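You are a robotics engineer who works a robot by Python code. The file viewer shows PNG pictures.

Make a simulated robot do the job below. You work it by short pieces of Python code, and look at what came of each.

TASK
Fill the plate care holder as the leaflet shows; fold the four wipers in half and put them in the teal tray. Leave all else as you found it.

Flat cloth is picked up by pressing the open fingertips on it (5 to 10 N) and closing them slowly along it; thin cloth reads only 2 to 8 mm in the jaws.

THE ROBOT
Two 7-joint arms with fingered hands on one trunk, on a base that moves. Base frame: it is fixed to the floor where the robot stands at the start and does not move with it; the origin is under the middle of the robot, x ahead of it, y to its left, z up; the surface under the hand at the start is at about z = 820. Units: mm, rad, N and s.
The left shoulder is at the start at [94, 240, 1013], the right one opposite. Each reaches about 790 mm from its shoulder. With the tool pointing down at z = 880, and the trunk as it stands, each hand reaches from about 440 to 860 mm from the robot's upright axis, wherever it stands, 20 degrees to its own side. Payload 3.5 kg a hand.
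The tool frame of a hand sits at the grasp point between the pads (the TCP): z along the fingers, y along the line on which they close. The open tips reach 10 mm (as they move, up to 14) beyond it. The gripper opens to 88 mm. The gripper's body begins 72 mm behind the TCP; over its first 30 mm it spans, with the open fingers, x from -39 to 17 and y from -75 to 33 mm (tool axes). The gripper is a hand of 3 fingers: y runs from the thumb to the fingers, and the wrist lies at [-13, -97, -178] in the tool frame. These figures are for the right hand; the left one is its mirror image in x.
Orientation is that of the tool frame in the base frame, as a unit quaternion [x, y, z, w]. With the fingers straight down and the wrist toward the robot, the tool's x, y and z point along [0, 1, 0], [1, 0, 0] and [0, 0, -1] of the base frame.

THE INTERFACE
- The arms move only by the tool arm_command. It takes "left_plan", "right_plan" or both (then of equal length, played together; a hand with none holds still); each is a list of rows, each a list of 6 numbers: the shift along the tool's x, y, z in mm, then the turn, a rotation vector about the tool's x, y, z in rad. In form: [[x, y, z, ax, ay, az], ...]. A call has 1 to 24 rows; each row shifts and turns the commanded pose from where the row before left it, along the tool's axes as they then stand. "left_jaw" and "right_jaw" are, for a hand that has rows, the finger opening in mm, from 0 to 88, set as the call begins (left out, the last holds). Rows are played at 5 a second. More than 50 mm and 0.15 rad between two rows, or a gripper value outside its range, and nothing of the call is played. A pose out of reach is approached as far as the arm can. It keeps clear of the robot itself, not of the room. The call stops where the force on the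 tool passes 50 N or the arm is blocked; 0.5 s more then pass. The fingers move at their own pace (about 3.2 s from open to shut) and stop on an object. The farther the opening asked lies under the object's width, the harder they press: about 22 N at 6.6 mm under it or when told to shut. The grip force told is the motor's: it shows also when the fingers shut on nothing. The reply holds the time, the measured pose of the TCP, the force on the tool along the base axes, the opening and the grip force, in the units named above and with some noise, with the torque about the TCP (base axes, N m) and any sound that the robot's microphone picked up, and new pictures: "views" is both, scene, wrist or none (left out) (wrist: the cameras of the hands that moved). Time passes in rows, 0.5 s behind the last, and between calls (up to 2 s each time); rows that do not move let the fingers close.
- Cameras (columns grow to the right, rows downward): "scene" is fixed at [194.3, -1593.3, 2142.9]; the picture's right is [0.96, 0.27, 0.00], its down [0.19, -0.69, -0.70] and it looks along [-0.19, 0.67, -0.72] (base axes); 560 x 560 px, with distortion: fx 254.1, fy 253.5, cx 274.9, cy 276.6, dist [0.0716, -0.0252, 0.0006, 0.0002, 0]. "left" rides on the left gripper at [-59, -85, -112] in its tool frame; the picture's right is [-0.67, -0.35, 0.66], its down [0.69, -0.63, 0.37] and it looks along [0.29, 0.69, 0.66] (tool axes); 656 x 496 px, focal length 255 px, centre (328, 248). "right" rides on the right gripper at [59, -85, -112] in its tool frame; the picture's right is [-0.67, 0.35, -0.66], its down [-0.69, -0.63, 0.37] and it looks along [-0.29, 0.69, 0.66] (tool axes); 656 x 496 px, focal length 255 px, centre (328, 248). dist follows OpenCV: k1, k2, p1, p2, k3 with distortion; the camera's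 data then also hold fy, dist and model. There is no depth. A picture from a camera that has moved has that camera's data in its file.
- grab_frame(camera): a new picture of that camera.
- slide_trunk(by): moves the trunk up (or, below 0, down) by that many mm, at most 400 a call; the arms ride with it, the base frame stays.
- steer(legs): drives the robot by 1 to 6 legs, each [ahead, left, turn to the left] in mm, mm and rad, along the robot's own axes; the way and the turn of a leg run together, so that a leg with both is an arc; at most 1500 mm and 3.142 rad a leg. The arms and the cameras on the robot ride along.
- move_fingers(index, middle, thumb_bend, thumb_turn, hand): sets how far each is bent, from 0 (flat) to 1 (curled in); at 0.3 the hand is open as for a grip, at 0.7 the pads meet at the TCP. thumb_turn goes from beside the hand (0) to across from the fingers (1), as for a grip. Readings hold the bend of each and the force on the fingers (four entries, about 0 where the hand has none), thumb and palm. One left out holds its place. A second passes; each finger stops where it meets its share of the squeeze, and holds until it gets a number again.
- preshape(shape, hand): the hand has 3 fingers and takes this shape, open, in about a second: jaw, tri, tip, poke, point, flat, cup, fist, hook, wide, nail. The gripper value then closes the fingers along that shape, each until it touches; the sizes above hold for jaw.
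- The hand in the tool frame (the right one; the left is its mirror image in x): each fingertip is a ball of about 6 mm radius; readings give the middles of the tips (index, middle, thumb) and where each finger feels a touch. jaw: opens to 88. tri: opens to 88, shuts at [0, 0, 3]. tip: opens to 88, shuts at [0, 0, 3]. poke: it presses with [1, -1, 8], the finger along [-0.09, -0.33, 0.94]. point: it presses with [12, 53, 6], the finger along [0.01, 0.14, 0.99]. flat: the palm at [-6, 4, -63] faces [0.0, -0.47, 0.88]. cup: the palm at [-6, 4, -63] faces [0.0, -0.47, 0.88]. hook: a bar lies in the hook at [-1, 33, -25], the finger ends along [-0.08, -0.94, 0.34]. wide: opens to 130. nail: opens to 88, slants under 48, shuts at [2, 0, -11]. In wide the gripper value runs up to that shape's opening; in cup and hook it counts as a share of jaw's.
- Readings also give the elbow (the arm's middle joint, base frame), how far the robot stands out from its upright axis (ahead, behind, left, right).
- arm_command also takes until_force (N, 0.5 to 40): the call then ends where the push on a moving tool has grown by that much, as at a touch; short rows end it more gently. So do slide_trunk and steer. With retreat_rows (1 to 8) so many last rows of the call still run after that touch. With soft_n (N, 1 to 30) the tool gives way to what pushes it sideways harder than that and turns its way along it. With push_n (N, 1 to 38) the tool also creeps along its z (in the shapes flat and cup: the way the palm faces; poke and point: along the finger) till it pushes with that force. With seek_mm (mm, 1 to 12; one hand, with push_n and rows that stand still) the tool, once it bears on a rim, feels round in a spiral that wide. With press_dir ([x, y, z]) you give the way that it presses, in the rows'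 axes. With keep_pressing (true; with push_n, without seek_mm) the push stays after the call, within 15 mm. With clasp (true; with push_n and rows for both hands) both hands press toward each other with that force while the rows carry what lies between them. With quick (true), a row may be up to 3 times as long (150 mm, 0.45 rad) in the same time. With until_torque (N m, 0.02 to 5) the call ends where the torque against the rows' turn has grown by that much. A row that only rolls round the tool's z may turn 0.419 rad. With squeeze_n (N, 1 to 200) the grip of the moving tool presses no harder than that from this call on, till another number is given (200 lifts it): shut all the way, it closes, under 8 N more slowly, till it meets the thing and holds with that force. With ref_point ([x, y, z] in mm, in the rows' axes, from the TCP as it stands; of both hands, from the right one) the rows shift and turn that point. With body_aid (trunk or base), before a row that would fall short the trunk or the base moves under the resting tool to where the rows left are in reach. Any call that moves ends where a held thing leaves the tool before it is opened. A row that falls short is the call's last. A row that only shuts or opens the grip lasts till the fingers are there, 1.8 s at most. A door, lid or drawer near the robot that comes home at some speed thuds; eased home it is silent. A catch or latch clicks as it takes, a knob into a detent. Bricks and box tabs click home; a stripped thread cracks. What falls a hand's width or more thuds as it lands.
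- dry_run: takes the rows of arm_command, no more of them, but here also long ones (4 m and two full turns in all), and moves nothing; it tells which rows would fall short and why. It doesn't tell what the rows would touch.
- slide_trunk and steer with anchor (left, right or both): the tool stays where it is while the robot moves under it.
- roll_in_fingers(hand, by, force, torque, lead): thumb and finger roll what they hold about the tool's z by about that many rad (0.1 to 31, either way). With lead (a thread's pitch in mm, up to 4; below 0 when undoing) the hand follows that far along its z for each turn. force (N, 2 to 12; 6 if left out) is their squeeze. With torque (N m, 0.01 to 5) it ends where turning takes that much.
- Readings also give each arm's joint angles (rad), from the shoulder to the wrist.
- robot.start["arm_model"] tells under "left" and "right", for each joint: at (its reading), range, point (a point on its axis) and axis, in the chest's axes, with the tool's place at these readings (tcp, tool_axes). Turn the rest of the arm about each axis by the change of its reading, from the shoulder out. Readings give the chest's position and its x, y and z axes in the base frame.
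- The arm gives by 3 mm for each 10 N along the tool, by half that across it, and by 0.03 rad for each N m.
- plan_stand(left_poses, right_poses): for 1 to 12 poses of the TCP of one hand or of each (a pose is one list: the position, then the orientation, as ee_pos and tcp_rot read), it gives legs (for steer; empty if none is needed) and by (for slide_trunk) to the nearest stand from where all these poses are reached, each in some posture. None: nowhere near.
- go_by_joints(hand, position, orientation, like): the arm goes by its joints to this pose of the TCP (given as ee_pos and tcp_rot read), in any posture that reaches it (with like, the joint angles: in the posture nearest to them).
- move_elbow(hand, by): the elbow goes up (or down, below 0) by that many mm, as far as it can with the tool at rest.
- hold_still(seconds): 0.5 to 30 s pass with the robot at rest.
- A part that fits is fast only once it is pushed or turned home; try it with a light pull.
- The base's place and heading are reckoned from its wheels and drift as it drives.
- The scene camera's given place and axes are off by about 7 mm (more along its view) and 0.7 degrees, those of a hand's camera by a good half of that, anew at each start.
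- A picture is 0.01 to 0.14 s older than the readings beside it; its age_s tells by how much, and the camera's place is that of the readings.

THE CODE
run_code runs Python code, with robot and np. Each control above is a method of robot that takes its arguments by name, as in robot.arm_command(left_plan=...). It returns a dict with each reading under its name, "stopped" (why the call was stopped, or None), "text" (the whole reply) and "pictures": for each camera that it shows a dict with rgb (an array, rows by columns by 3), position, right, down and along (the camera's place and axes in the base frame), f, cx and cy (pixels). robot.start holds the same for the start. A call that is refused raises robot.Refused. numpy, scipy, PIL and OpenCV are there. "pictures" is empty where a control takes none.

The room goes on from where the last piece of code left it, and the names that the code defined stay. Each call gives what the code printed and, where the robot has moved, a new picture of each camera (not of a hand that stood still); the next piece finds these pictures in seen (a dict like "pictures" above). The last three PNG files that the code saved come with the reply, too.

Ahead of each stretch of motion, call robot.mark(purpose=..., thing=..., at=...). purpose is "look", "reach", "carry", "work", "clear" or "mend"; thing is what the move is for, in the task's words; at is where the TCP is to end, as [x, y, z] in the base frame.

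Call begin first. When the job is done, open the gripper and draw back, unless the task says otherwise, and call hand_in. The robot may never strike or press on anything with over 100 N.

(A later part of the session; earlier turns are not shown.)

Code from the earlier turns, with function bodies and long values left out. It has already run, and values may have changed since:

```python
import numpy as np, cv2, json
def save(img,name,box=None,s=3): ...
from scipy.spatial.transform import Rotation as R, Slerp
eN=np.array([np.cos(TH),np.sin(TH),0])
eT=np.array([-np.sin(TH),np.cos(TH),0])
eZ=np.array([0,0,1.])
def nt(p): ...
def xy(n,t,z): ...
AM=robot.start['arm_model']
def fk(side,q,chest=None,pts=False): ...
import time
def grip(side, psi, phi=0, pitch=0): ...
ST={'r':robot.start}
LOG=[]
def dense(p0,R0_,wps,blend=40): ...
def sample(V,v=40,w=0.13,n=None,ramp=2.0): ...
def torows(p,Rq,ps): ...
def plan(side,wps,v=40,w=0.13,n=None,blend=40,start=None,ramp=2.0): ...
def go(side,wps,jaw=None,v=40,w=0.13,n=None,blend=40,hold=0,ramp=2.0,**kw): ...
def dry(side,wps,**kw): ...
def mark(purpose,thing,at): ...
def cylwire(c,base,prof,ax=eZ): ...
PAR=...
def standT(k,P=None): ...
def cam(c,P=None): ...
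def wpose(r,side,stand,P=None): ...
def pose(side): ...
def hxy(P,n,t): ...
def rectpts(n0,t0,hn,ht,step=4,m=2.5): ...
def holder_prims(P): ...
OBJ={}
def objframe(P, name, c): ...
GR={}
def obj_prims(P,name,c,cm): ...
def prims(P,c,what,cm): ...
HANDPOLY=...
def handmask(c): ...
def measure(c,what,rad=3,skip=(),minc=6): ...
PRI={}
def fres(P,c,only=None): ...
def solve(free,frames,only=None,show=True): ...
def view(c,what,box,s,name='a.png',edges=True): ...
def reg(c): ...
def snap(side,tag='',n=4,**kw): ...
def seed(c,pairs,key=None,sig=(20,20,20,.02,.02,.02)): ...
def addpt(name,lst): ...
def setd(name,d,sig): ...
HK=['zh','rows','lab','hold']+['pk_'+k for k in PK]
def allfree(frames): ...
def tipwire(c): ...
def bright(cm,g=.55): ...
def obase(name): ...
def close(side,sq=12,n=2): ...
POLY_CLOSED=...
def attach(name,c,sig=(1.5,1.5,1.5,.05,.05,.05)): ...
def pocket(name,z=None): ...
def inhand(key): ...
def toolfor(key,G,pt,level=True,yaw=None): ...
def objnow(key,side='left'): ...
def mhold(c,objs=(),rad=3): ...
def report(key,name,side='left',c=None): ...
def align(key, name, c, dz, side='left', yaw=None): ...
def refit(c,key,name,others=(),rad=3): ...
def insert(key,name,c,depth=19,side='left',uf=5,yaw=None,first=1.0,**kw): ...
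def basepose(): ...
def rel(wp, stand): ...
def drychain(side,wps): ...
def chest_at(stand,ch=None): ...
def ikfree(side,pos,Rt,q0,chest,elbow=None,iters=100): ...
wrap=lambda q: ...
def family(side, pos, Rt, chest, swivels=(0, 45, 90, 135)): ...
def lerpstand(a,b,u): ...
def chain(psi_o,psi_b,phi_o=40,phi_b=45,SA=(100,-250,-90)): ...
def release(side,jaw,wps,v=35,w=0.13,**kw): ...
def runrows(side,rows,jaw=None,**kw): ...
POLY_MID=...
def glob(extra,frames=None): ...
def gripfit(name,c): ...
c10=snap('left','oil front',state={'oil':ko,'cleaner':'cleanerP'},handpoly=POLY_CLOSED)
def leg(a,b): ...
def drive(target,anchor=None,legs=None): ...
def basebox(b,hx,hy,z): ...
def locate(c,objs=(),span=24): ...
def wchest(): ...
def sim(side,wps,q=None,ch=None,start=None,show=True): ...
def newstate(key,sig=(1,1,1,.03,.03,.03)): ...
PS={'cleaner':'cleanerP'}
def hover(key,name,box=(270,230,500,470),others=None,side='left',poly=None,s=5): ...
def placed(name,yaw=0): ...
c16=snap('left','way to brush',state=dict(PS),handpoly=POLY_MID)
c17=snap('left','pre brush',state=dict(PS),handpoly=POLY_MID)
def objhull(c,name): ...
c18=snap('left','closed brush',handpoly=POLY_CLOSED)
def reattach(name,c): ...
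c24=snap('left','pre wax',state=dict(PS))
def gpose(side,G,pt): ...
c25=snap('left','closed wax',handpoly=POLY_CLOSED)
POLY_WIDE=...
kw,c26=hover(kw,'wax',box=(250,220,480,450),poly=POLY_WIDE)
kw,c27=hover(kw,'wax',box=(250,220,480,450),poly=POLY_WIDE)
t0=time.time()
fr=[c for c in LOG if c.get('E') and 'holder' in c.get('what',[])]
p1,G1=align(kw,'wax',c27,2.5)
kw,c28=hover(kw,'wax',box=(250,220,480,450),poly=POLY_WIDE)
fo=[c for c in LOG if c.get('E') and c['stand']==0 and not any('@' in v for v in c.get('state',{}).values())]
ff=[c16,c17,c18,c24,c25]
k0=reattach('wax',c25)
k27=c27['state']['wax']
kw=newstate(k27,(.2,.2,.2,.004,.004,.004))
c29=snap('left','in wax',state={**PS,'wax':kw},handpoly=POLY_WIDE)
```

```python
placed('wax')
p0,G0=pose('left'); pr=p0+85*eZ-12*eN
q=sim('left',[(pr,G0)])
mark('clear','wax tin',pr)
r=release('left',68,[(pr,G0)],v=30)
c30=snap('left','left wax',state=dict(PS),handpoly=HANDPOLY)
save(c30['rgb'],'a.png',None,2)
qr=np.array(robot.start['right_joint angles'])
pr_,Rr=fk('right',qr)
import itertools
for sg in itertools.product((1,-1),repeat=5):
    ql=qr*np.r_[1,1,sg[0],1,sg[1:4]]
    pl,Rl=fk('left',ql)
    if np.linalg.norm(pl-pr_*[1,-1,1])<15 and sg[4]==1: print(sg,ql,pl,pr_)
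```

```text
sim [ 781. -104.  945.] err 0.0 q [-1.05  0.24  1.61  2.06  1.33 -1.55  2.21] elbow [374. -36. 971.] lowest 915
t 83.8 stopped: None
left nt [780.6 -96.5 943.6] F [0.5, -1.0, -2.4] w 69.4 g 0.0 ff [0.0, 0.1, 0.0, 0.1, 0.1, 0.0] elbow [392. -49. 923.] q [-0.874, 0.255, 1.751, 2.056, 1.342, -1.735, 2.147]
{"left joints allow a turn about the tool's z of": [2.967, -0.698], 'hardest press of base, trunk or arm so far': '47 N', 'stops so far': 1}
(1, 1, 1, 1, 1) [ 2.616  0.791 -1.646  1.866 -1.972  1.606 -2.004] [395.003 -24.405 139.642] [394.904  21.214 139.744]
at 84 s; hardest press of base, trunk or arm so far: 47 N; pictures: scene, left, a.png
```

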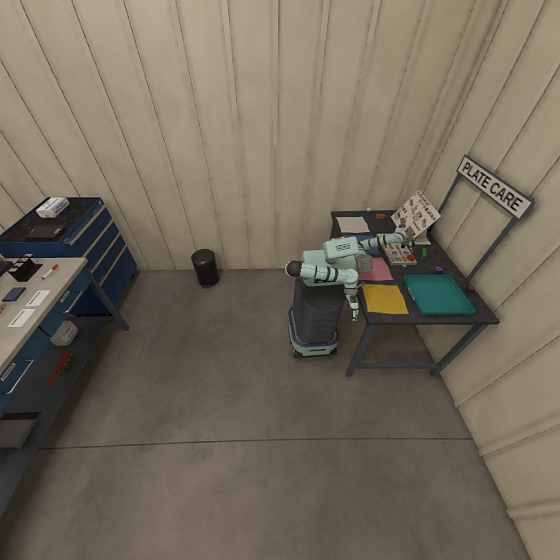

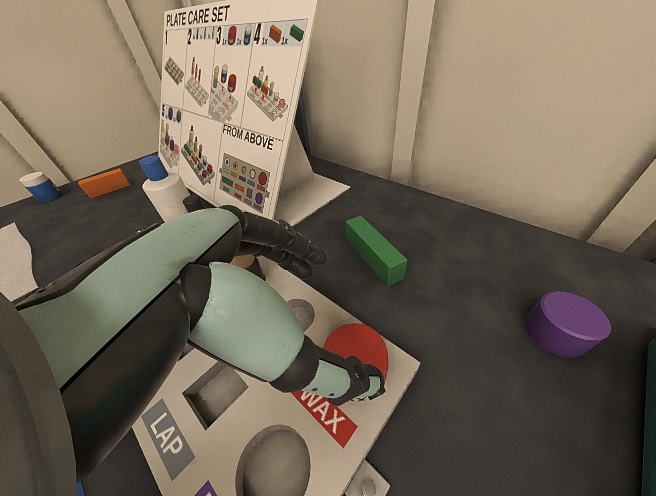

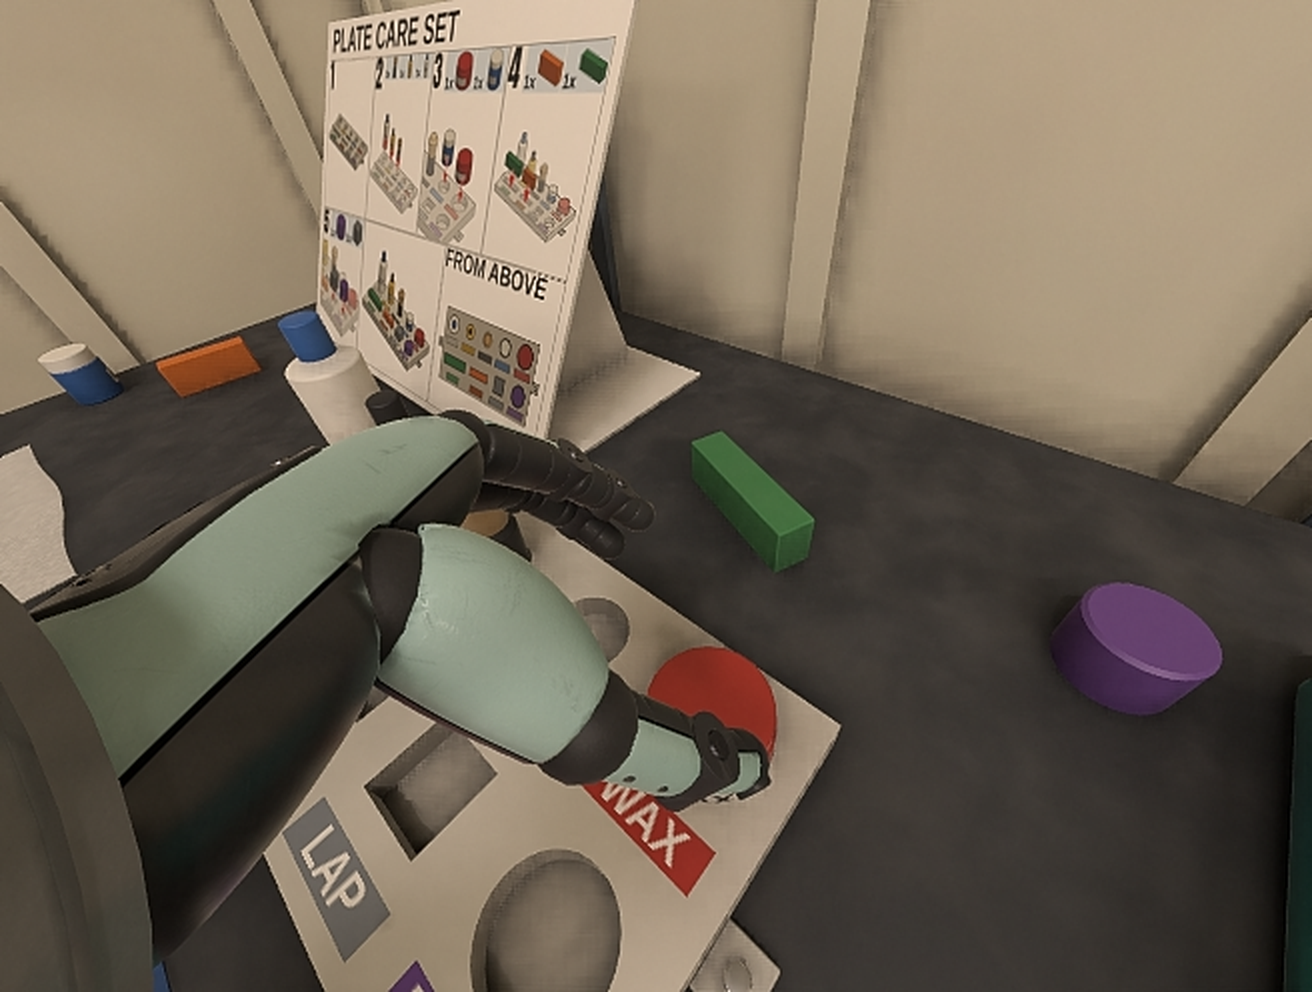

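```python
mhold(c30,list(PS)); solve(['fr%d'%c30['id']],[c30],only=['holder'],show=False)
OBJ['coarse']='box'; setd('coarse',[50,12.5,34],[3,2,4])
g=[nt(PAR['p_'+k]) for k in('g_nl','g_fl','g_fr','g_nr')]; cn=np.mean(g,0); dv=(g[0]+g[1]-g[2]-g[3])
PAR['o_coarse']=np.array([cn[0],cn[1],np.arctan2(dv[1],dv[0])])
OBJ['puck']=[('side',0,0.,3),('near',0,0.,0),('far',2,1,0)]; setd('puck',[24.5,32,23,30],[2,4,2,.1]); PAR['o_puck']=np.array([951.,-233.])
for it in range(3):
    for c in(c30,c26,c28,c10): measure(c,['coarse'],rad=[5,3,2][it],minc=4)
    for c in(c30,c26,c28): measure(c,['puck'],rad=[6,3,2][it],minc=4)
    solve(['o_coarse','d_coarse','o_puck','d_puck'],[c30,c26,c28,c10],only=['coarse','puck'],show=it==2)
view(c30,['coarse','puck'],(330,200,630,370),4,'a.png')
def ik2(side,pos,Rt,q,chest,push=0.25):
    rng=np.array(AM[side]['range']); Rt=Rt.as_matrix(); q=q.copy()
    for it in range(12):
        p,Ro,P,A=fk(side,q,chest,True); e=np.r_[pos-p,200*R.from_matrix(Rt@Ro.T).as_rotvec()]
        if np.linalg.norm(e)<.3 and it>1: break
        J=np.vstack([np.cross(A,p-P).T,200*A.T]); dq=J.T@np.linalg.solve(J@J.T+100*np.eye(6),e)
        if it==0:
            g=np.clip(rng[:,0]+.32-q,0,None)-np.clip(q-rng[:,1]+.32,0,None); nv=np.linalg.svd(J)[2][-1]; dq+=nv*np.clip(nv@g*push*3,-.06,.06)
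        q=np.clip(q+dq,rng[:,0]+.02,rng[:,1]-.02)
    return q,np.linalg.norm(e)
def sim(side,wps,q=None,ch=None,start=None,show=True,full=False):
    q=np.array(ST['r'][side+'_joint angles'] if q is None else q); ch=ch or wchest(); p,Rq=start or pose(side)
    off=np.array([0,-3.5 ,-2.8])*1.0; off=np.array([-2.2 if side=='left' else -2.0,-3.6,-2.6]); lo=1e9; worst=0
    for w in wps:
        l1=1e9
        for p1,R1 in sample(dense(p,Rq,[w]),20,.07,ramp=.5):
            q,e=ik2(side,p1+R1.apply(off),R1,q,ch); E=fk(side,q,ch,True)[2][3]; l1=min(l1,E[2]); worst=max(worst,e)
        p,Rq=w[0],w[1]; lo=min(lo,l1)
        if show: print('sim',nt(p).round(),'err',round(e,1),'q',q.round(2),'elbow',nt(E).round(),'lowest',round(l1))
    SIM.update(q=q,low=lo,err=worst); return q
SIM={}
SB=(45,-15,-55)
yf=np.degrees(PAR['o_fine'][2]); yc=np.degrees(PAR['o_coarse'][2]); print(yf,yc)
def H(n,t,z,psi,phi): return (xy(n,t,z),grip('left',psi,phi))
SEQ=[H(660,590,935,75,12),H(678,596,860,75,12),H(670,590,930,75,12),H(690,100,950,15,12),H(798,-31,900,5,12),H(798,-31,865,5,12),H(740,-31,950,10,12),
 H(760,510,930,yf+90,10),H(768,513,851,yf+90,10),H(700,400,920,55,10),H(708,56,885,0,10),H(708,56,856,0,10),H(720,20,960,0,10),H(925,-30,930,yc-90,10),H(928,-35,853,yc-90,10),H(900,-35,960,yc-90,10),H(708,166,890,0,10),H(708,166,858,0,10),
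 H(708,100,950,10,15),H(920,-210,920,25,35),H(951,-233,850,25,35),H(940,-225,905,25,35),H(708,-107,855,15,35)]
b=basepose(); Rz=R.from_euler('z',SB[2]-b[2],degrees=True); p0,G0=pose('left')
st=(Rz.apply(p0-xy(b[0],b[1],0))+xy(SB[0],SB[1],0),Rz*G0); print(nt(st[0]))
_=sim('left',SEQ,ch=chest_at(SB),start=st)
```

```text
o_coarse [930.626 -37.044   1.166] +- [0.125 0.076 0.002]
d_coarse [49.734 12.253 31.93 ] +- [0.08  0.075 0.127]
o_puck [ 950.244 -233.016] +- [0.167 0.072]
d_puck [24.594 33.761 22.869 30.   ] +- [0.063 0.336 0.35  0.1  ]
px med [0.14, 0.12, 0.18, 0.21]
-9.269652357758138 66.82452866202225
[549.926 469.533 943.699]
sim [660. 590. 935.] err 0.1 q [-0.89  0.94  1.74  0.94  1.29 -1.65  1.28] elbow [ 375.  341. 1007.] lowest 932
sim [678. 596. 860.] err 0.0 q [-0.74  0.93  1.62  0.87  1.15 -1.46  1.21] elbow [390. 333. 971.] lowest 971
sim [670. 590. 930.] err 0.0 q [-0.86  0.97  1.74  0.9   1.26 -1.63  1.26] elbow [ 386.  338. 1005.] lowest 977
sim [690. 100. 950.] err 0.0 q [-0.8   1.07  1.51  2.22  1.84 -1.93  1.85] elbow [ 420.  325. 1002.] lowest 959
sim [798. -31. 900.] err 0.0 q [-0.53  1.52  0.96  1.83  1.57 -1.52  1.7 ] elbow [ 529.  240. 1033.] lowest 1003
sim [798. -31. 865.] err 0.0 q [-0.52  1.5   0.85  1.84  1.48 -1.41  1.71] elbow [ 528.  242. 1027.] lowest 1027
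sim [740. -31. 950.] err 0.0 q [-0.63  1.5   1.23  2.03  1.76 -1.86  2.01] elbow [ 520.  250. 1044.] lowest 1028
sim [760. 510. 930.] err 0.0 q [-0.76  1.2   1.55  0.87  1.22 -1.77  1.63] elbow [ 453.  307. 1016.] lowest 984
sim [768. 513. 851.] err 0.0 q [-0.62  1.13  1.36  0.86  1.12 -1.6   1.62] elbow [452. 305. 978.] lowest 978
sim [700. 400. 920.] err 0.0 q [-0.8   0.81  1.58  1.68  1.51 -1.93  1.63] elbow [353. 342. 965.] lowest 962
sim [708.  56. 885.] err 0.0 q [-0.55  1.05  1.19  2.2   1.65 -1.8   1.55] elbow [443. 303. 946.] lowest 944
sim [708.  56. 856.] err 0.0 q [-0.51  0.99  1.1   2.21  1.55 -1.75  1.51] elbow [435. 302. 926.] lowest 926
sim [720.  20. 960.] err 0.0 q [-0.6   1.3   1.35  2.08  1.86 -1.92  1.7 ] elbow [ 488.  282. 1007.] lowest 938
sim [925. -30. 930.] err 0.1 q [ 0.57  1.76 -0.19  0.93  2.15 -1.24  0.43] elbow [ 582.  146. 1062.] lowest 1004
sim [928. -35. 853.] err 0.0 q [ 0.46  1.66 -0.2   0.97  2.08 -1.05  0.37] elbow [ 585.  149. 1030.] lowest 1030
sim [900. -35. 960.] err 0.1 q [ 0.25  2.07 -0.31  1.06  2.6  -0.99  0.3 ] elbow [ 555.  144. 1139.] lowest 1042
sim [708. 166. 890.] err 128.3 q [ 1.01  2.55 -1.71  2.11  2.57 -0.26  0.1 ] elbow [ 437.  220. 1205.] lowest 1162
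sim [708. 166. 858.] err 83.7 q [ 1.    2.55 -1.77  2.09  2.59 -0.13 -0.  ] elbow [ 437.  221. 1205.] lowest 1205
sim [708. 100. 950.] err 200.5 q [ 0.88  2.55 -1.39  2.26  2.4  -0.38  0.77] elbow [ 444.  199. 1221.] lowest 1211
sim [ 920. -210.  920.] err 0.0 q [ 1.34  1.6  -1.    1.3   1.35 -1.19  2.19] elbow [ 606.   76. 1057.] lowest 1057
sim [ 951. -233.  850.] err 0.0 q [ 1.3   1.4  -1.03  1.03  1.23 -1.02  2.1 ] elbow [ 613.   32. 1016.] lowest 1016
sim [ 940. -225.  905.] err 0.0 q [ 1.36  1.49 -1.    1.14  1.31 -1.15  2.11] elbow [ 611.   49. 1042.] lowest 1023
sim [ 708. -107.  855.] err 0.0 q [ 1.08  2.26 -1.26  2.36  0.83 -0.88  2.9 ] elbow [ 508.  198. 1163.] lowest 1048
at 84 s; hardest press of base, trunk or arm so far: 47 N; pictures: a.png
```

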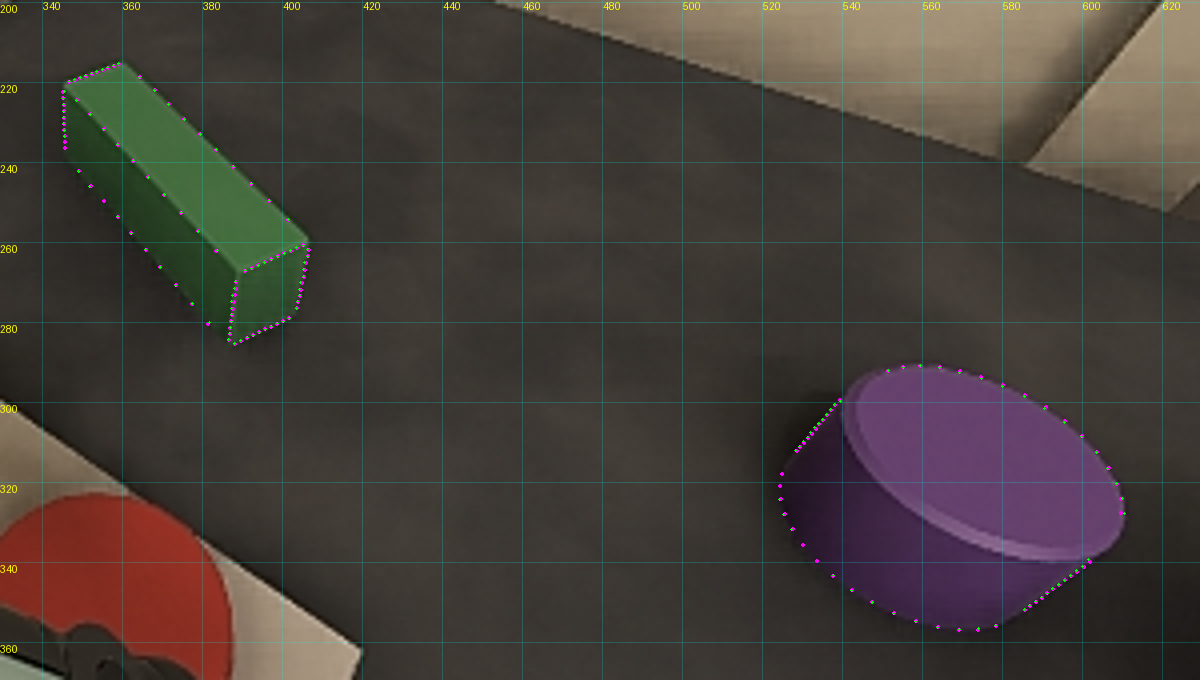

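```python
b=basepose(); M1=(48,-130,b[2])
mark('reach','blue tin',obase('blue')+35*eZ)
r=drive(SB,legs=[leg(b,M1),leg(M1,SB)])
c31=snap('left','stand B',state=dict(PS),handpoly=HANDPOLY)
view(c31,['blue','fine','holder'],(200,100,656,496),3,'a.png')
```

```text
legs [[-137.94  -42.45    0.  ]
 [-110.58   36.39    0.53]]
t 86.7 stopped: None
left nt [545.7 468.4 944.7] F [0.0, -2.0, -2.3] w 69.4 g 0.1 ff [0.0, 0.1, 0.0, 0.1, 0.0, 0.0] elbow [185. 316. 923.] q [-0.876, 0.255, 1.752, 2.058, 1.346, -1.735, 2.152]
right nt [ 343.1 -403.6 1028.4] F [-0.4, -0.5, 0.0] w 87.7 g 0.1 ff [0.0, 0.0, 0.0, 0.0, 0.1, 0.0] elbow [  15. -447. 1246.] q [2.627, 0.791, -1.649, 1.855, -1.962, 1.607, -2.016]
{'hardest press of base, trunk or arm so far': '47 N', 'stops so far': 1}
base [ 46.758 -20.077 -55.615] [550.0, 260.0, 730.0, 330.0] [98.0, -44.3, 1017.6] [-107.0, 347.0]
at 87 s; hardest press of base, trunk or arm so far: 47 N; pictures: scene, right, left, a.png
```

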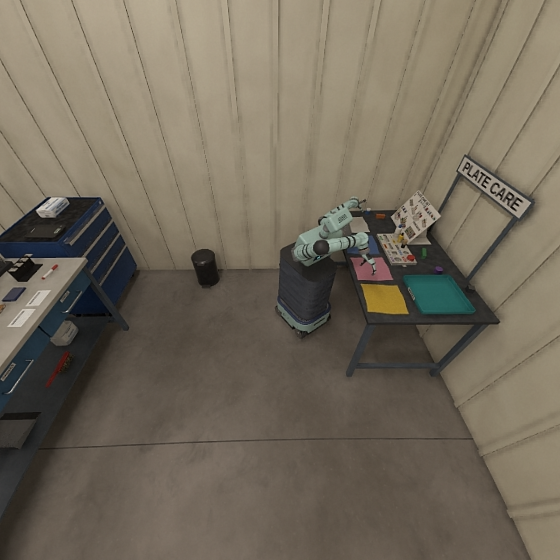

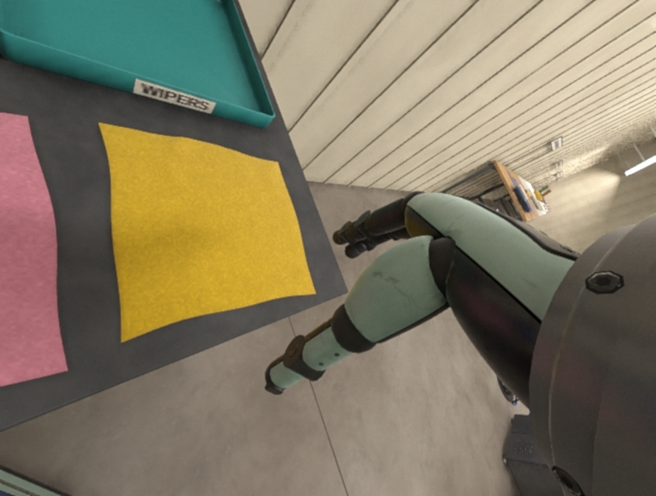

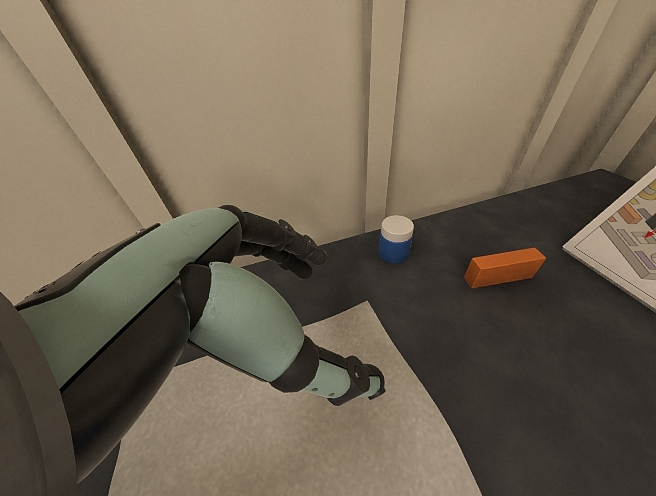

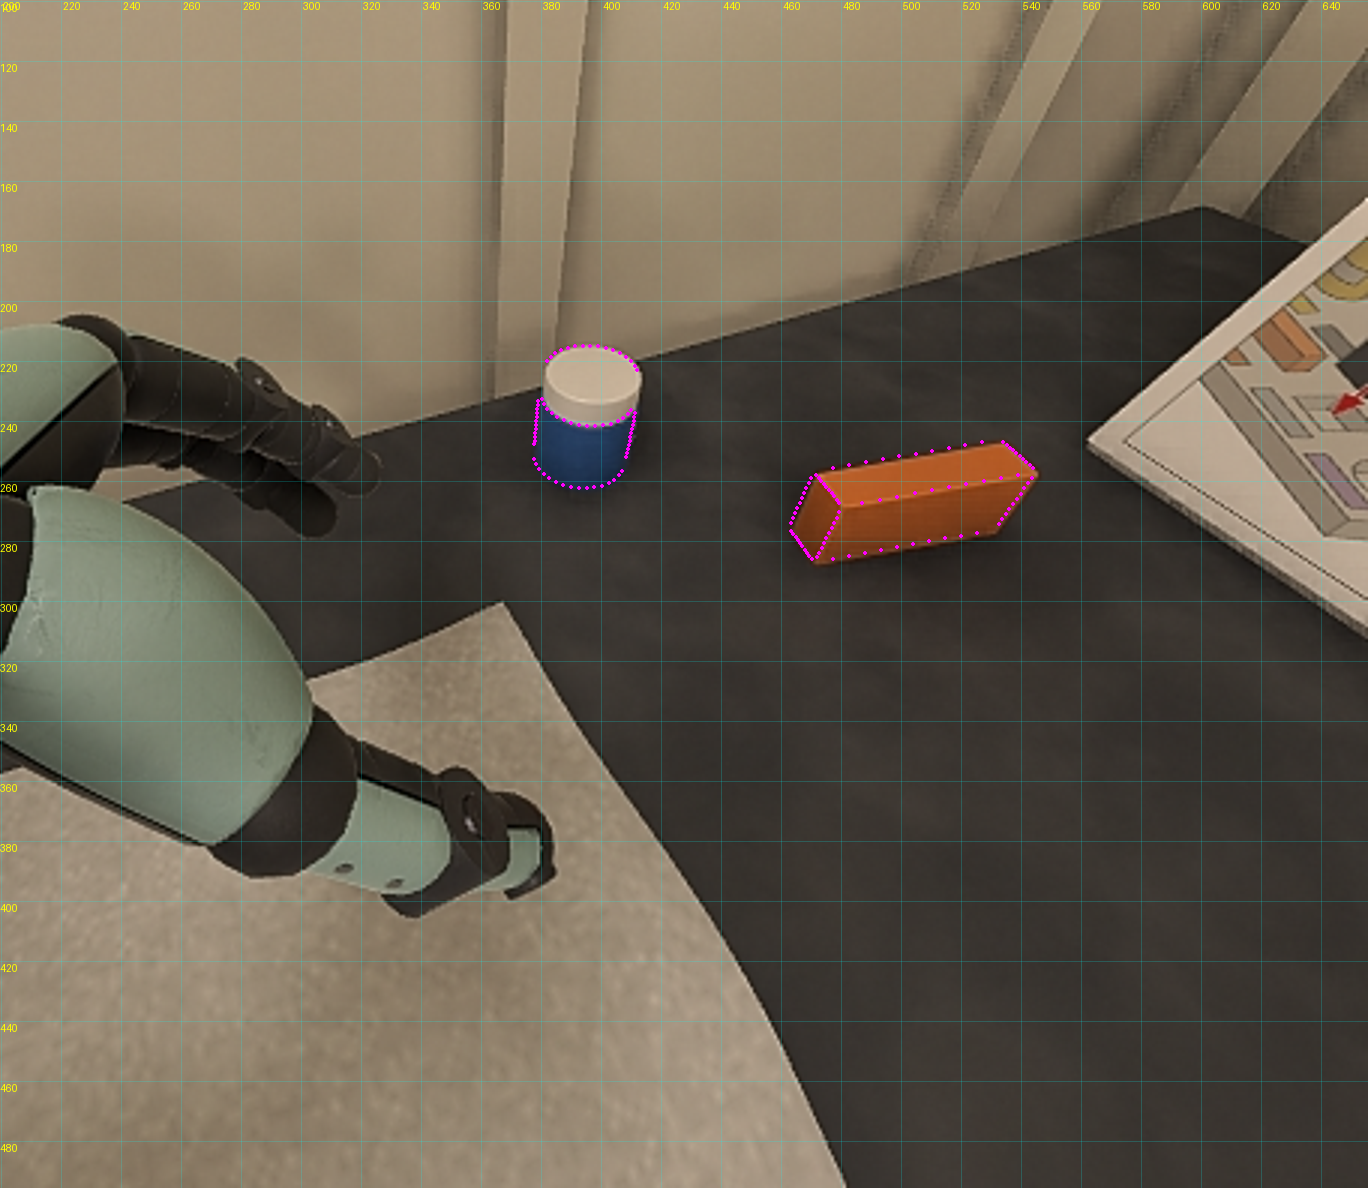

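```python
cR1=snap('right','yellow and tray')
for it in range(2):
    measure(c31,['blue','fine'],rad=3-it,minc=4); solve(['st3','fr%d'%c31['id']],[c31],only=['blue','fine'],show=it==1)
def safe(side,W,low=915):
    sim(side,W,show=False); p,Rq=pose(side); d=robot.dry_run(**{side+'_plan':torows(p,Rq,[(w[0],w[1]) for w in W])})['text'].split('\n')[0]
    print('elbow lowest',round(SIM['low']),'err',round(SIM['err'],1),'q',SIM['q'].round(2),'|',d); assert SIM['low']>=low and 'every row' in d
Gl=grip('left',72,12); pl=gpose('left',Gl,obase('blue')+27*eZ); zl=Gl.apply(eZ)
safe('left',[(pl-70*zl,Gl),(pl,Gl),(pl+70*eZ-10*eT,Gl)])
mark('reach','blue tin',pl)
r=go('left',[(pl-70*zl,Gl)],v=40,jaw=60)
c32=snap('left','pre blue',state=dict(PS),handpoly=POLY_MID)
PAR['o_blue2']=PAR['o_blue'].copy(); c32['state']['blue']='blue2'
for it in range(2): print(measure(c32,['blue'],rad=4-2*it,minc=4)); solve(['o_blue2'],[c32],only=['blue'],show=it==1)
print(PAR['o_blue']); view(c32,['blue','fine'],(280,230,560,480),4,'a.png')
```

```text
st3 [ 8.45  -3.685  0.317  0.    -0.    -0.003] +- [1.548 0.875 0.546 0.001 0.001 0.003]
px med [0.16]
elbow lowest 930 err 0.2 q [-0.86  1.01  1.74  0.8   1.27 -1.56  1.14] | every row is in reach
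t 88.6 stopped: None
left nt [656.1 608.5 921.1] F [-0.7, -1.8, -1.5] w 61.5 g 0.0 ff [0.1, 0.0, 0.1, 0.0, 0.1, 0.1] elbow [ 384.  334. 1016.] q [-0.909, 0.997, 1.728, 0.724, 1.319, -1.484, 1.056]
{"left joints allow a turn about the tool's z of": [0.698, -0.524], 'hardest press of base, trunk or arm so far': '47 N', 'stops so far': 1}
71
68
o_blue2 [678.034 595.315] +- [0.089 0.081]
px med [0.16]
[678.065 595.859]
at 89 s; hardest press of base, trunk or arm so far: 47 N; pictures: scene, left, a.png
```

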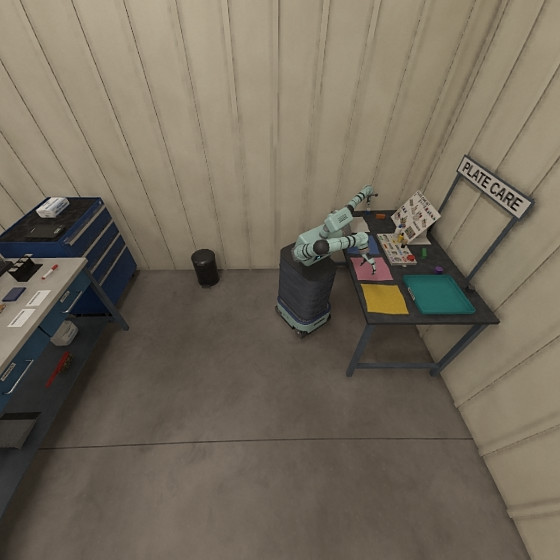

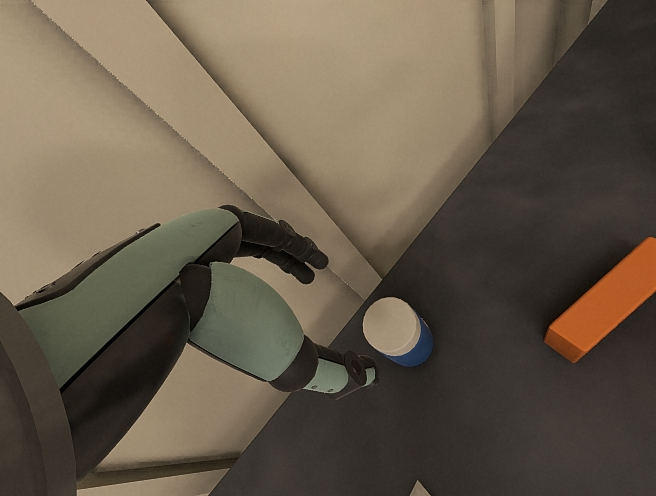

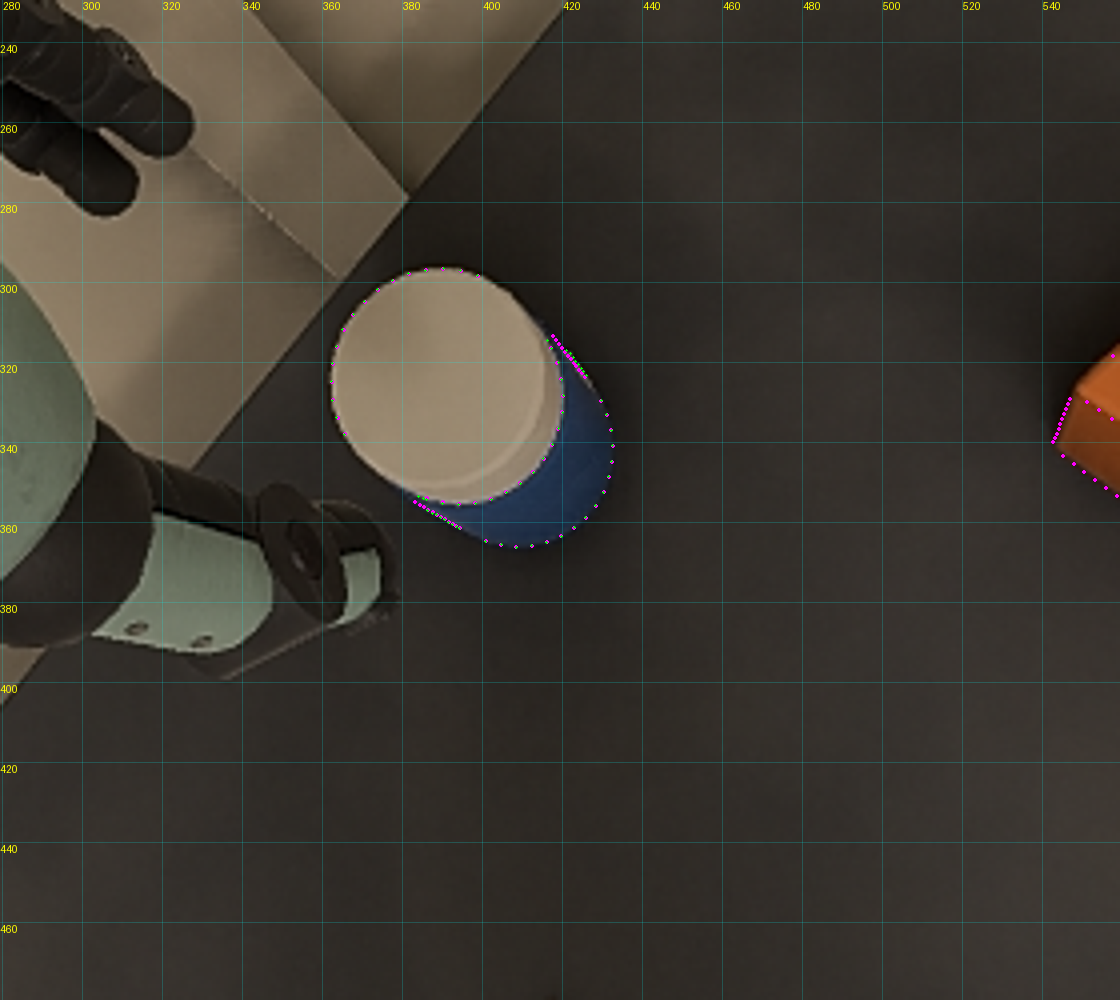

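```python
PAR['o_blue']=PAR['o_blue2'].copy()
def gpose(side,G,pt): return np.asarray(pt)-G.apply([1.2 if side=='left' else -1.2,-1.5,3.3])
pl=gpose('left',Gl,obase('blue')+27*eZ)
r=go('left',[(pl,Gl)],v=25,jaw=57)
r=close('left',12,3)
c33=snap('left','closed blue',handpoly=POLY_CLOSED)
kl=gripfit('blue',c33)
view(c33,['blue'],(250,200,450,420),5,'a.png')
```

```text
t 90.7 stopped: None
left nt [669.9 603.7 854.5] F [0.5, -1.4, -2.3] w 57.0 g 0.1 ff [0.0, 0.0, 0.1, 0.0, 0.0, 0.0] elbow [386. 330. 979.] q [-0.777, 0.951, 1.602, 0.75, 1.225, -1.36, 1.051]
{"left joints allow a turn about the tool's z of": [0.698, -0.524], 'hardest press of base, trunk or arm so far': '47 N', 'stops so far': 1}
t 92.9 stopped: None
left nt [670.  603.7 854.3] F [0.4, -1.3, -2.4] w 30.8 g 12.2 ff [7.7, 3.8, 0.1, 0.0, 11.3, 0.0] elbow [386. 330. 979.] q [-0.777, 0.951, 1.602, 0.752, 1.225, -1.36, 1.051]
{'left_mean force': [0.43, -1.41, -2.25], 'left_touch': [[-4.0, 15.3, 3.0], [8.2, 14.5, 3.0], [0.5, -23.7, 2.2]], 'right_mean force': [0.18, -0.19, -0.28], "left joints allow a turn about the tool's z of": [0.698, -0.524], 'hardest press of base, trunk or arm so far': '47 N', 'stops so far': 1}
[[-4.4, 18.1, 3.2], [9.0, 17.0, 2.8], [0.5, -27.1, 1.7]]
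moved [-0.366 -1.208]
at 93 s; hardest press of base, trunk or arm so far: 47 N; pictures: scene, left, a.png
```

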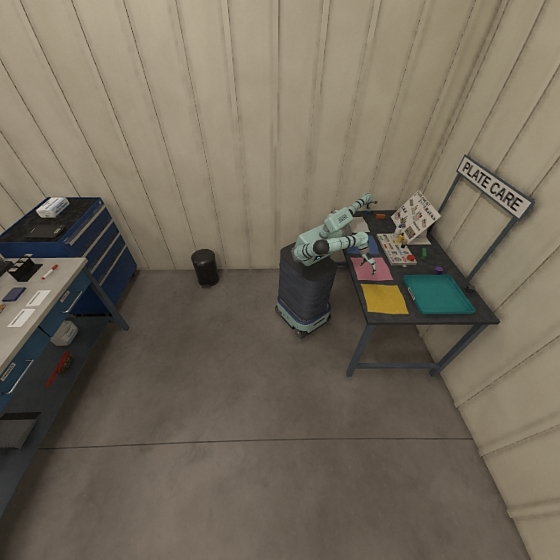

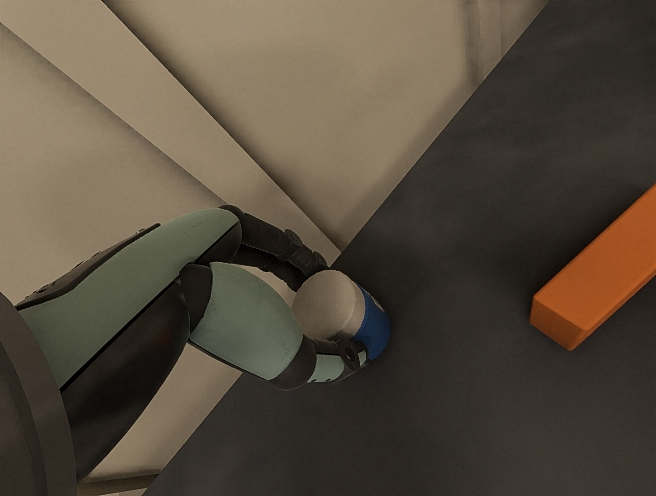

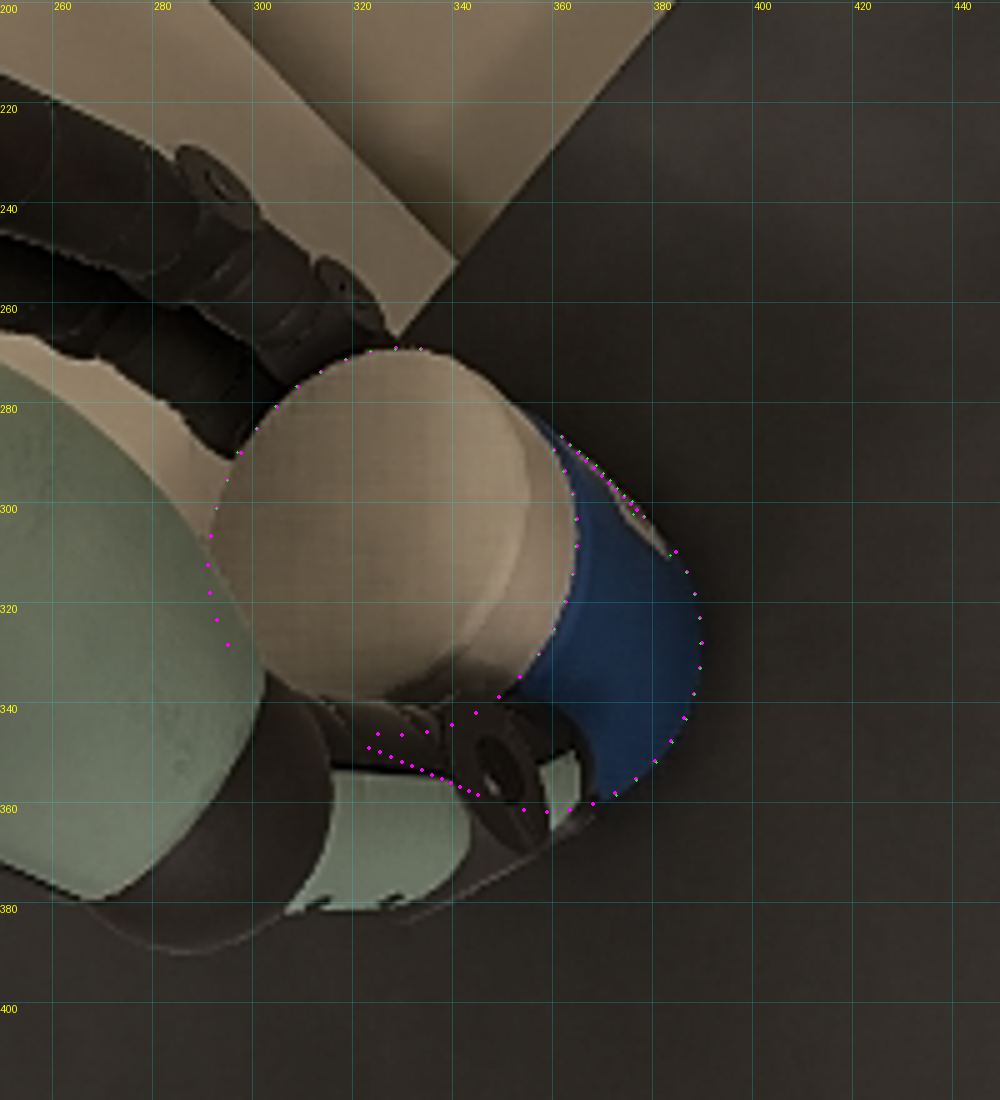

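```python
p0,G0=pose('left'); Glp=grip('left',0,12)
ph,Gh=toolfor(kl,Glp,pocket('blue',7))
W=[(p0+72*eZ-15*eT,G0,45),(xy(700,0,930),grip('left',10,12),70),(ph+28*eZ-12*eN,Gh,25),(ph,Gh)]
safe('left',W+[(ph-22*eZ,Gh)])
mark('carry','blue tin',toolfor(kl,Glp,pocket('blue',-15))[0])
print(len(plan('left',W,v=42)))
r=go('left',W,v=42)
kl=newstate(kl); c34=snap('left','hover blue',state={**PS,'blue':kl},handpoly=POLY_CLOSED)
view(c34,['blue','holder'],(150,150,600,496),3,'b.png')
```

```text
elbow lowest 961 err 0.0 q [-0.56  1.47  0.89  1.83  1.5  -1.34  1.55] | every row is in reach
20
t 97.5 stopped: None
left nt [794.2 -25.1 878.7] F [-0.3, -0.9, -1.8] w 30.6 g 12.1 ff [7.7, 3.7, 0.1, 0.0, 11.4, 0.0] elbow [ 515.  248. 1033.] q [-0.639, 1.487, 1.002, 1.819, 1.557, -1.358, 1.538]
{'left_touch': [[-5.0, 15.6, 3.3], [7.8, 14.0, 3.0], [-0.2, -24.4, 1.7]], "left joints allow a turn about the tool's z of": [2.094, -1.396], 'hardest press of base, trunk or arm so far': '47 N', 'stops so far': 1}
at 98 s; hardest press of base, trunk or arm so far: 47 N; pictures: scene, left, b.png
```

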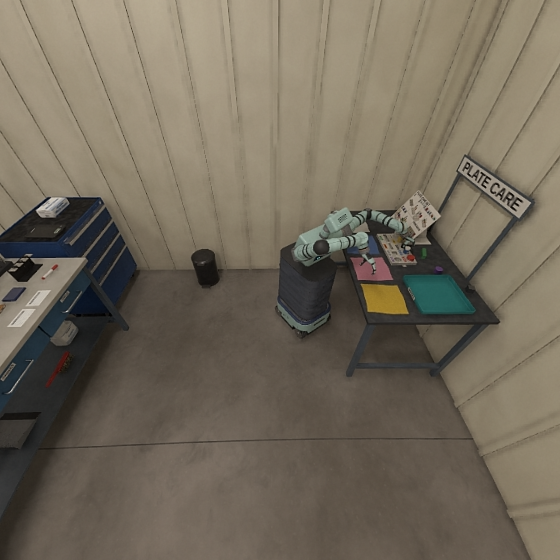

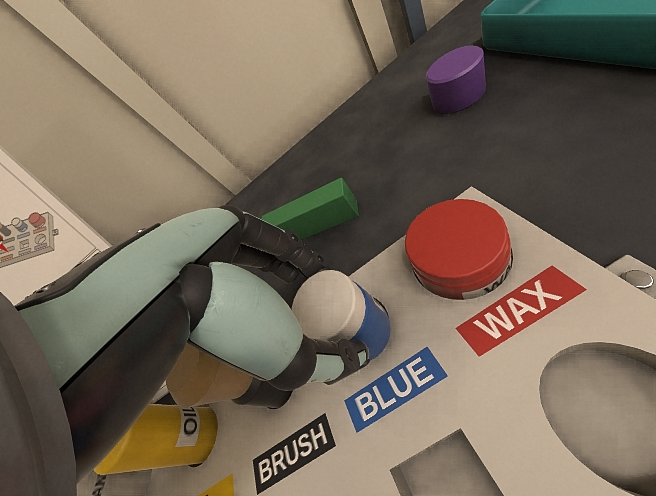

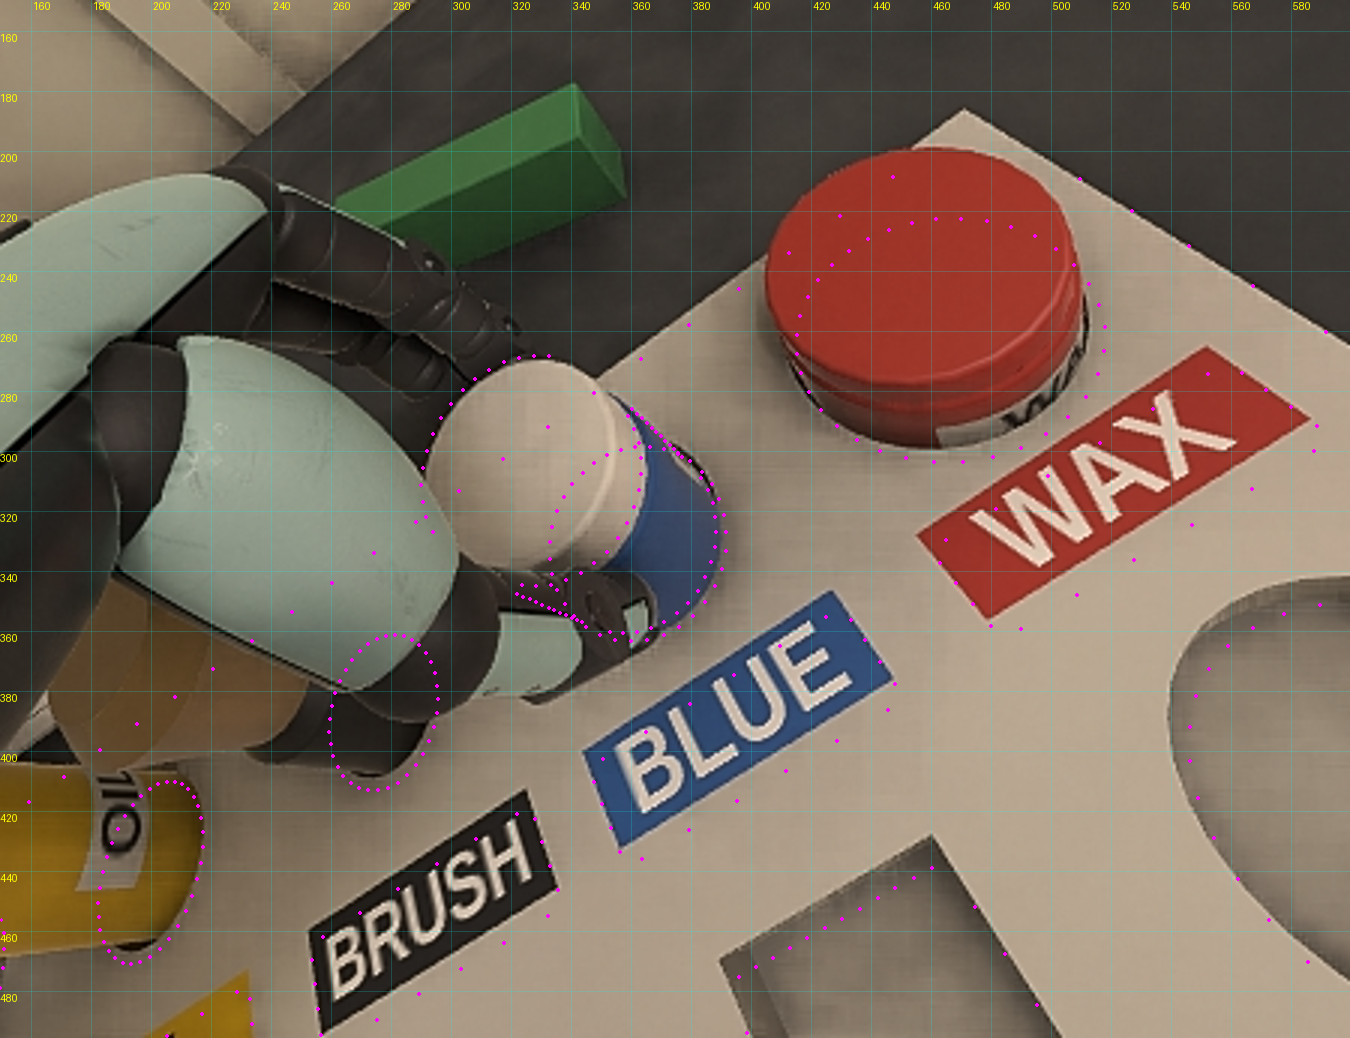

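```python
def updplaced():
    for k in PS:
        pk=nt(pocket(k)); PAR['o_'+k+'P'][:2]=pk[:2]; PAR['o_'+k+'P'][3]=PAR['zh'][0]-15-PAR['zt'][0]
updplaced()
locate(c34,list(PS)+['blue'],span=9)
solve(['st3']+['fr%d'%c['id'] for c in(c31,c34)],[c31,c34],only=['holder','fine'])
solve(['o_blue2','o_blueG'],[c32,c33],only=['blue']); PAR['o_blue']=PAR['o_blue2'].copy()
k0=reattach('blue',c33); GR[kl]=GR[k0]; PAR['o_'+kl]=PAR['o_'+k0].copy(); PRI['o_'+kl]=(PAR['o_'+k0].copy(),np.array([1,1,1,.03,.03,.03])); print(PAR['o_'+k0])
refit(c34,kl,'blue',list(PS)); report(kl,'blue',c=c34)
view(c34,['blue','holder'],(270,230,500,470),5,'a.png')
```

```text
located 108 st3 [ 5.558 -4.418  0.156 -0.    -0.    -0.008] fr [-0.022 -0.02  -0.027 -0.    -0.     0.   ] med px 0.11493269022507208 base [ 48.131 -20.546 -55.47 ]
st3 [ 5.644 -4.342  0.171  0.    -0.    -0.009] +- [0.463 0.451 0.382 0.001 0.001 0.001]
px med [0.15, 0.11]
o_blue2 [678.922 595.914] +- [0.087 0.081]
o_blueG [678.522 594.637] +- [0.099 0.095]
px med [0.13, 0.23]
[ 5.934 -3.939 29.839  0.     0.     0.   ]
(44, 108) inhand [ 5.368 -5.251 29.983  0.001 -0.009 -0.   ] fr [ 0.039  0.005 -0.075 -0.    -0.    -0.   ]
bottom-pocket (n,t,z) [-4.56 -0.8   4.48] axis [-0.     0.003  1.   ] yaw -71.73 holder yaw -0.43
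at 98 s; hardest press of base, trunk or arm so far: 47 N; pictures: a.png
```

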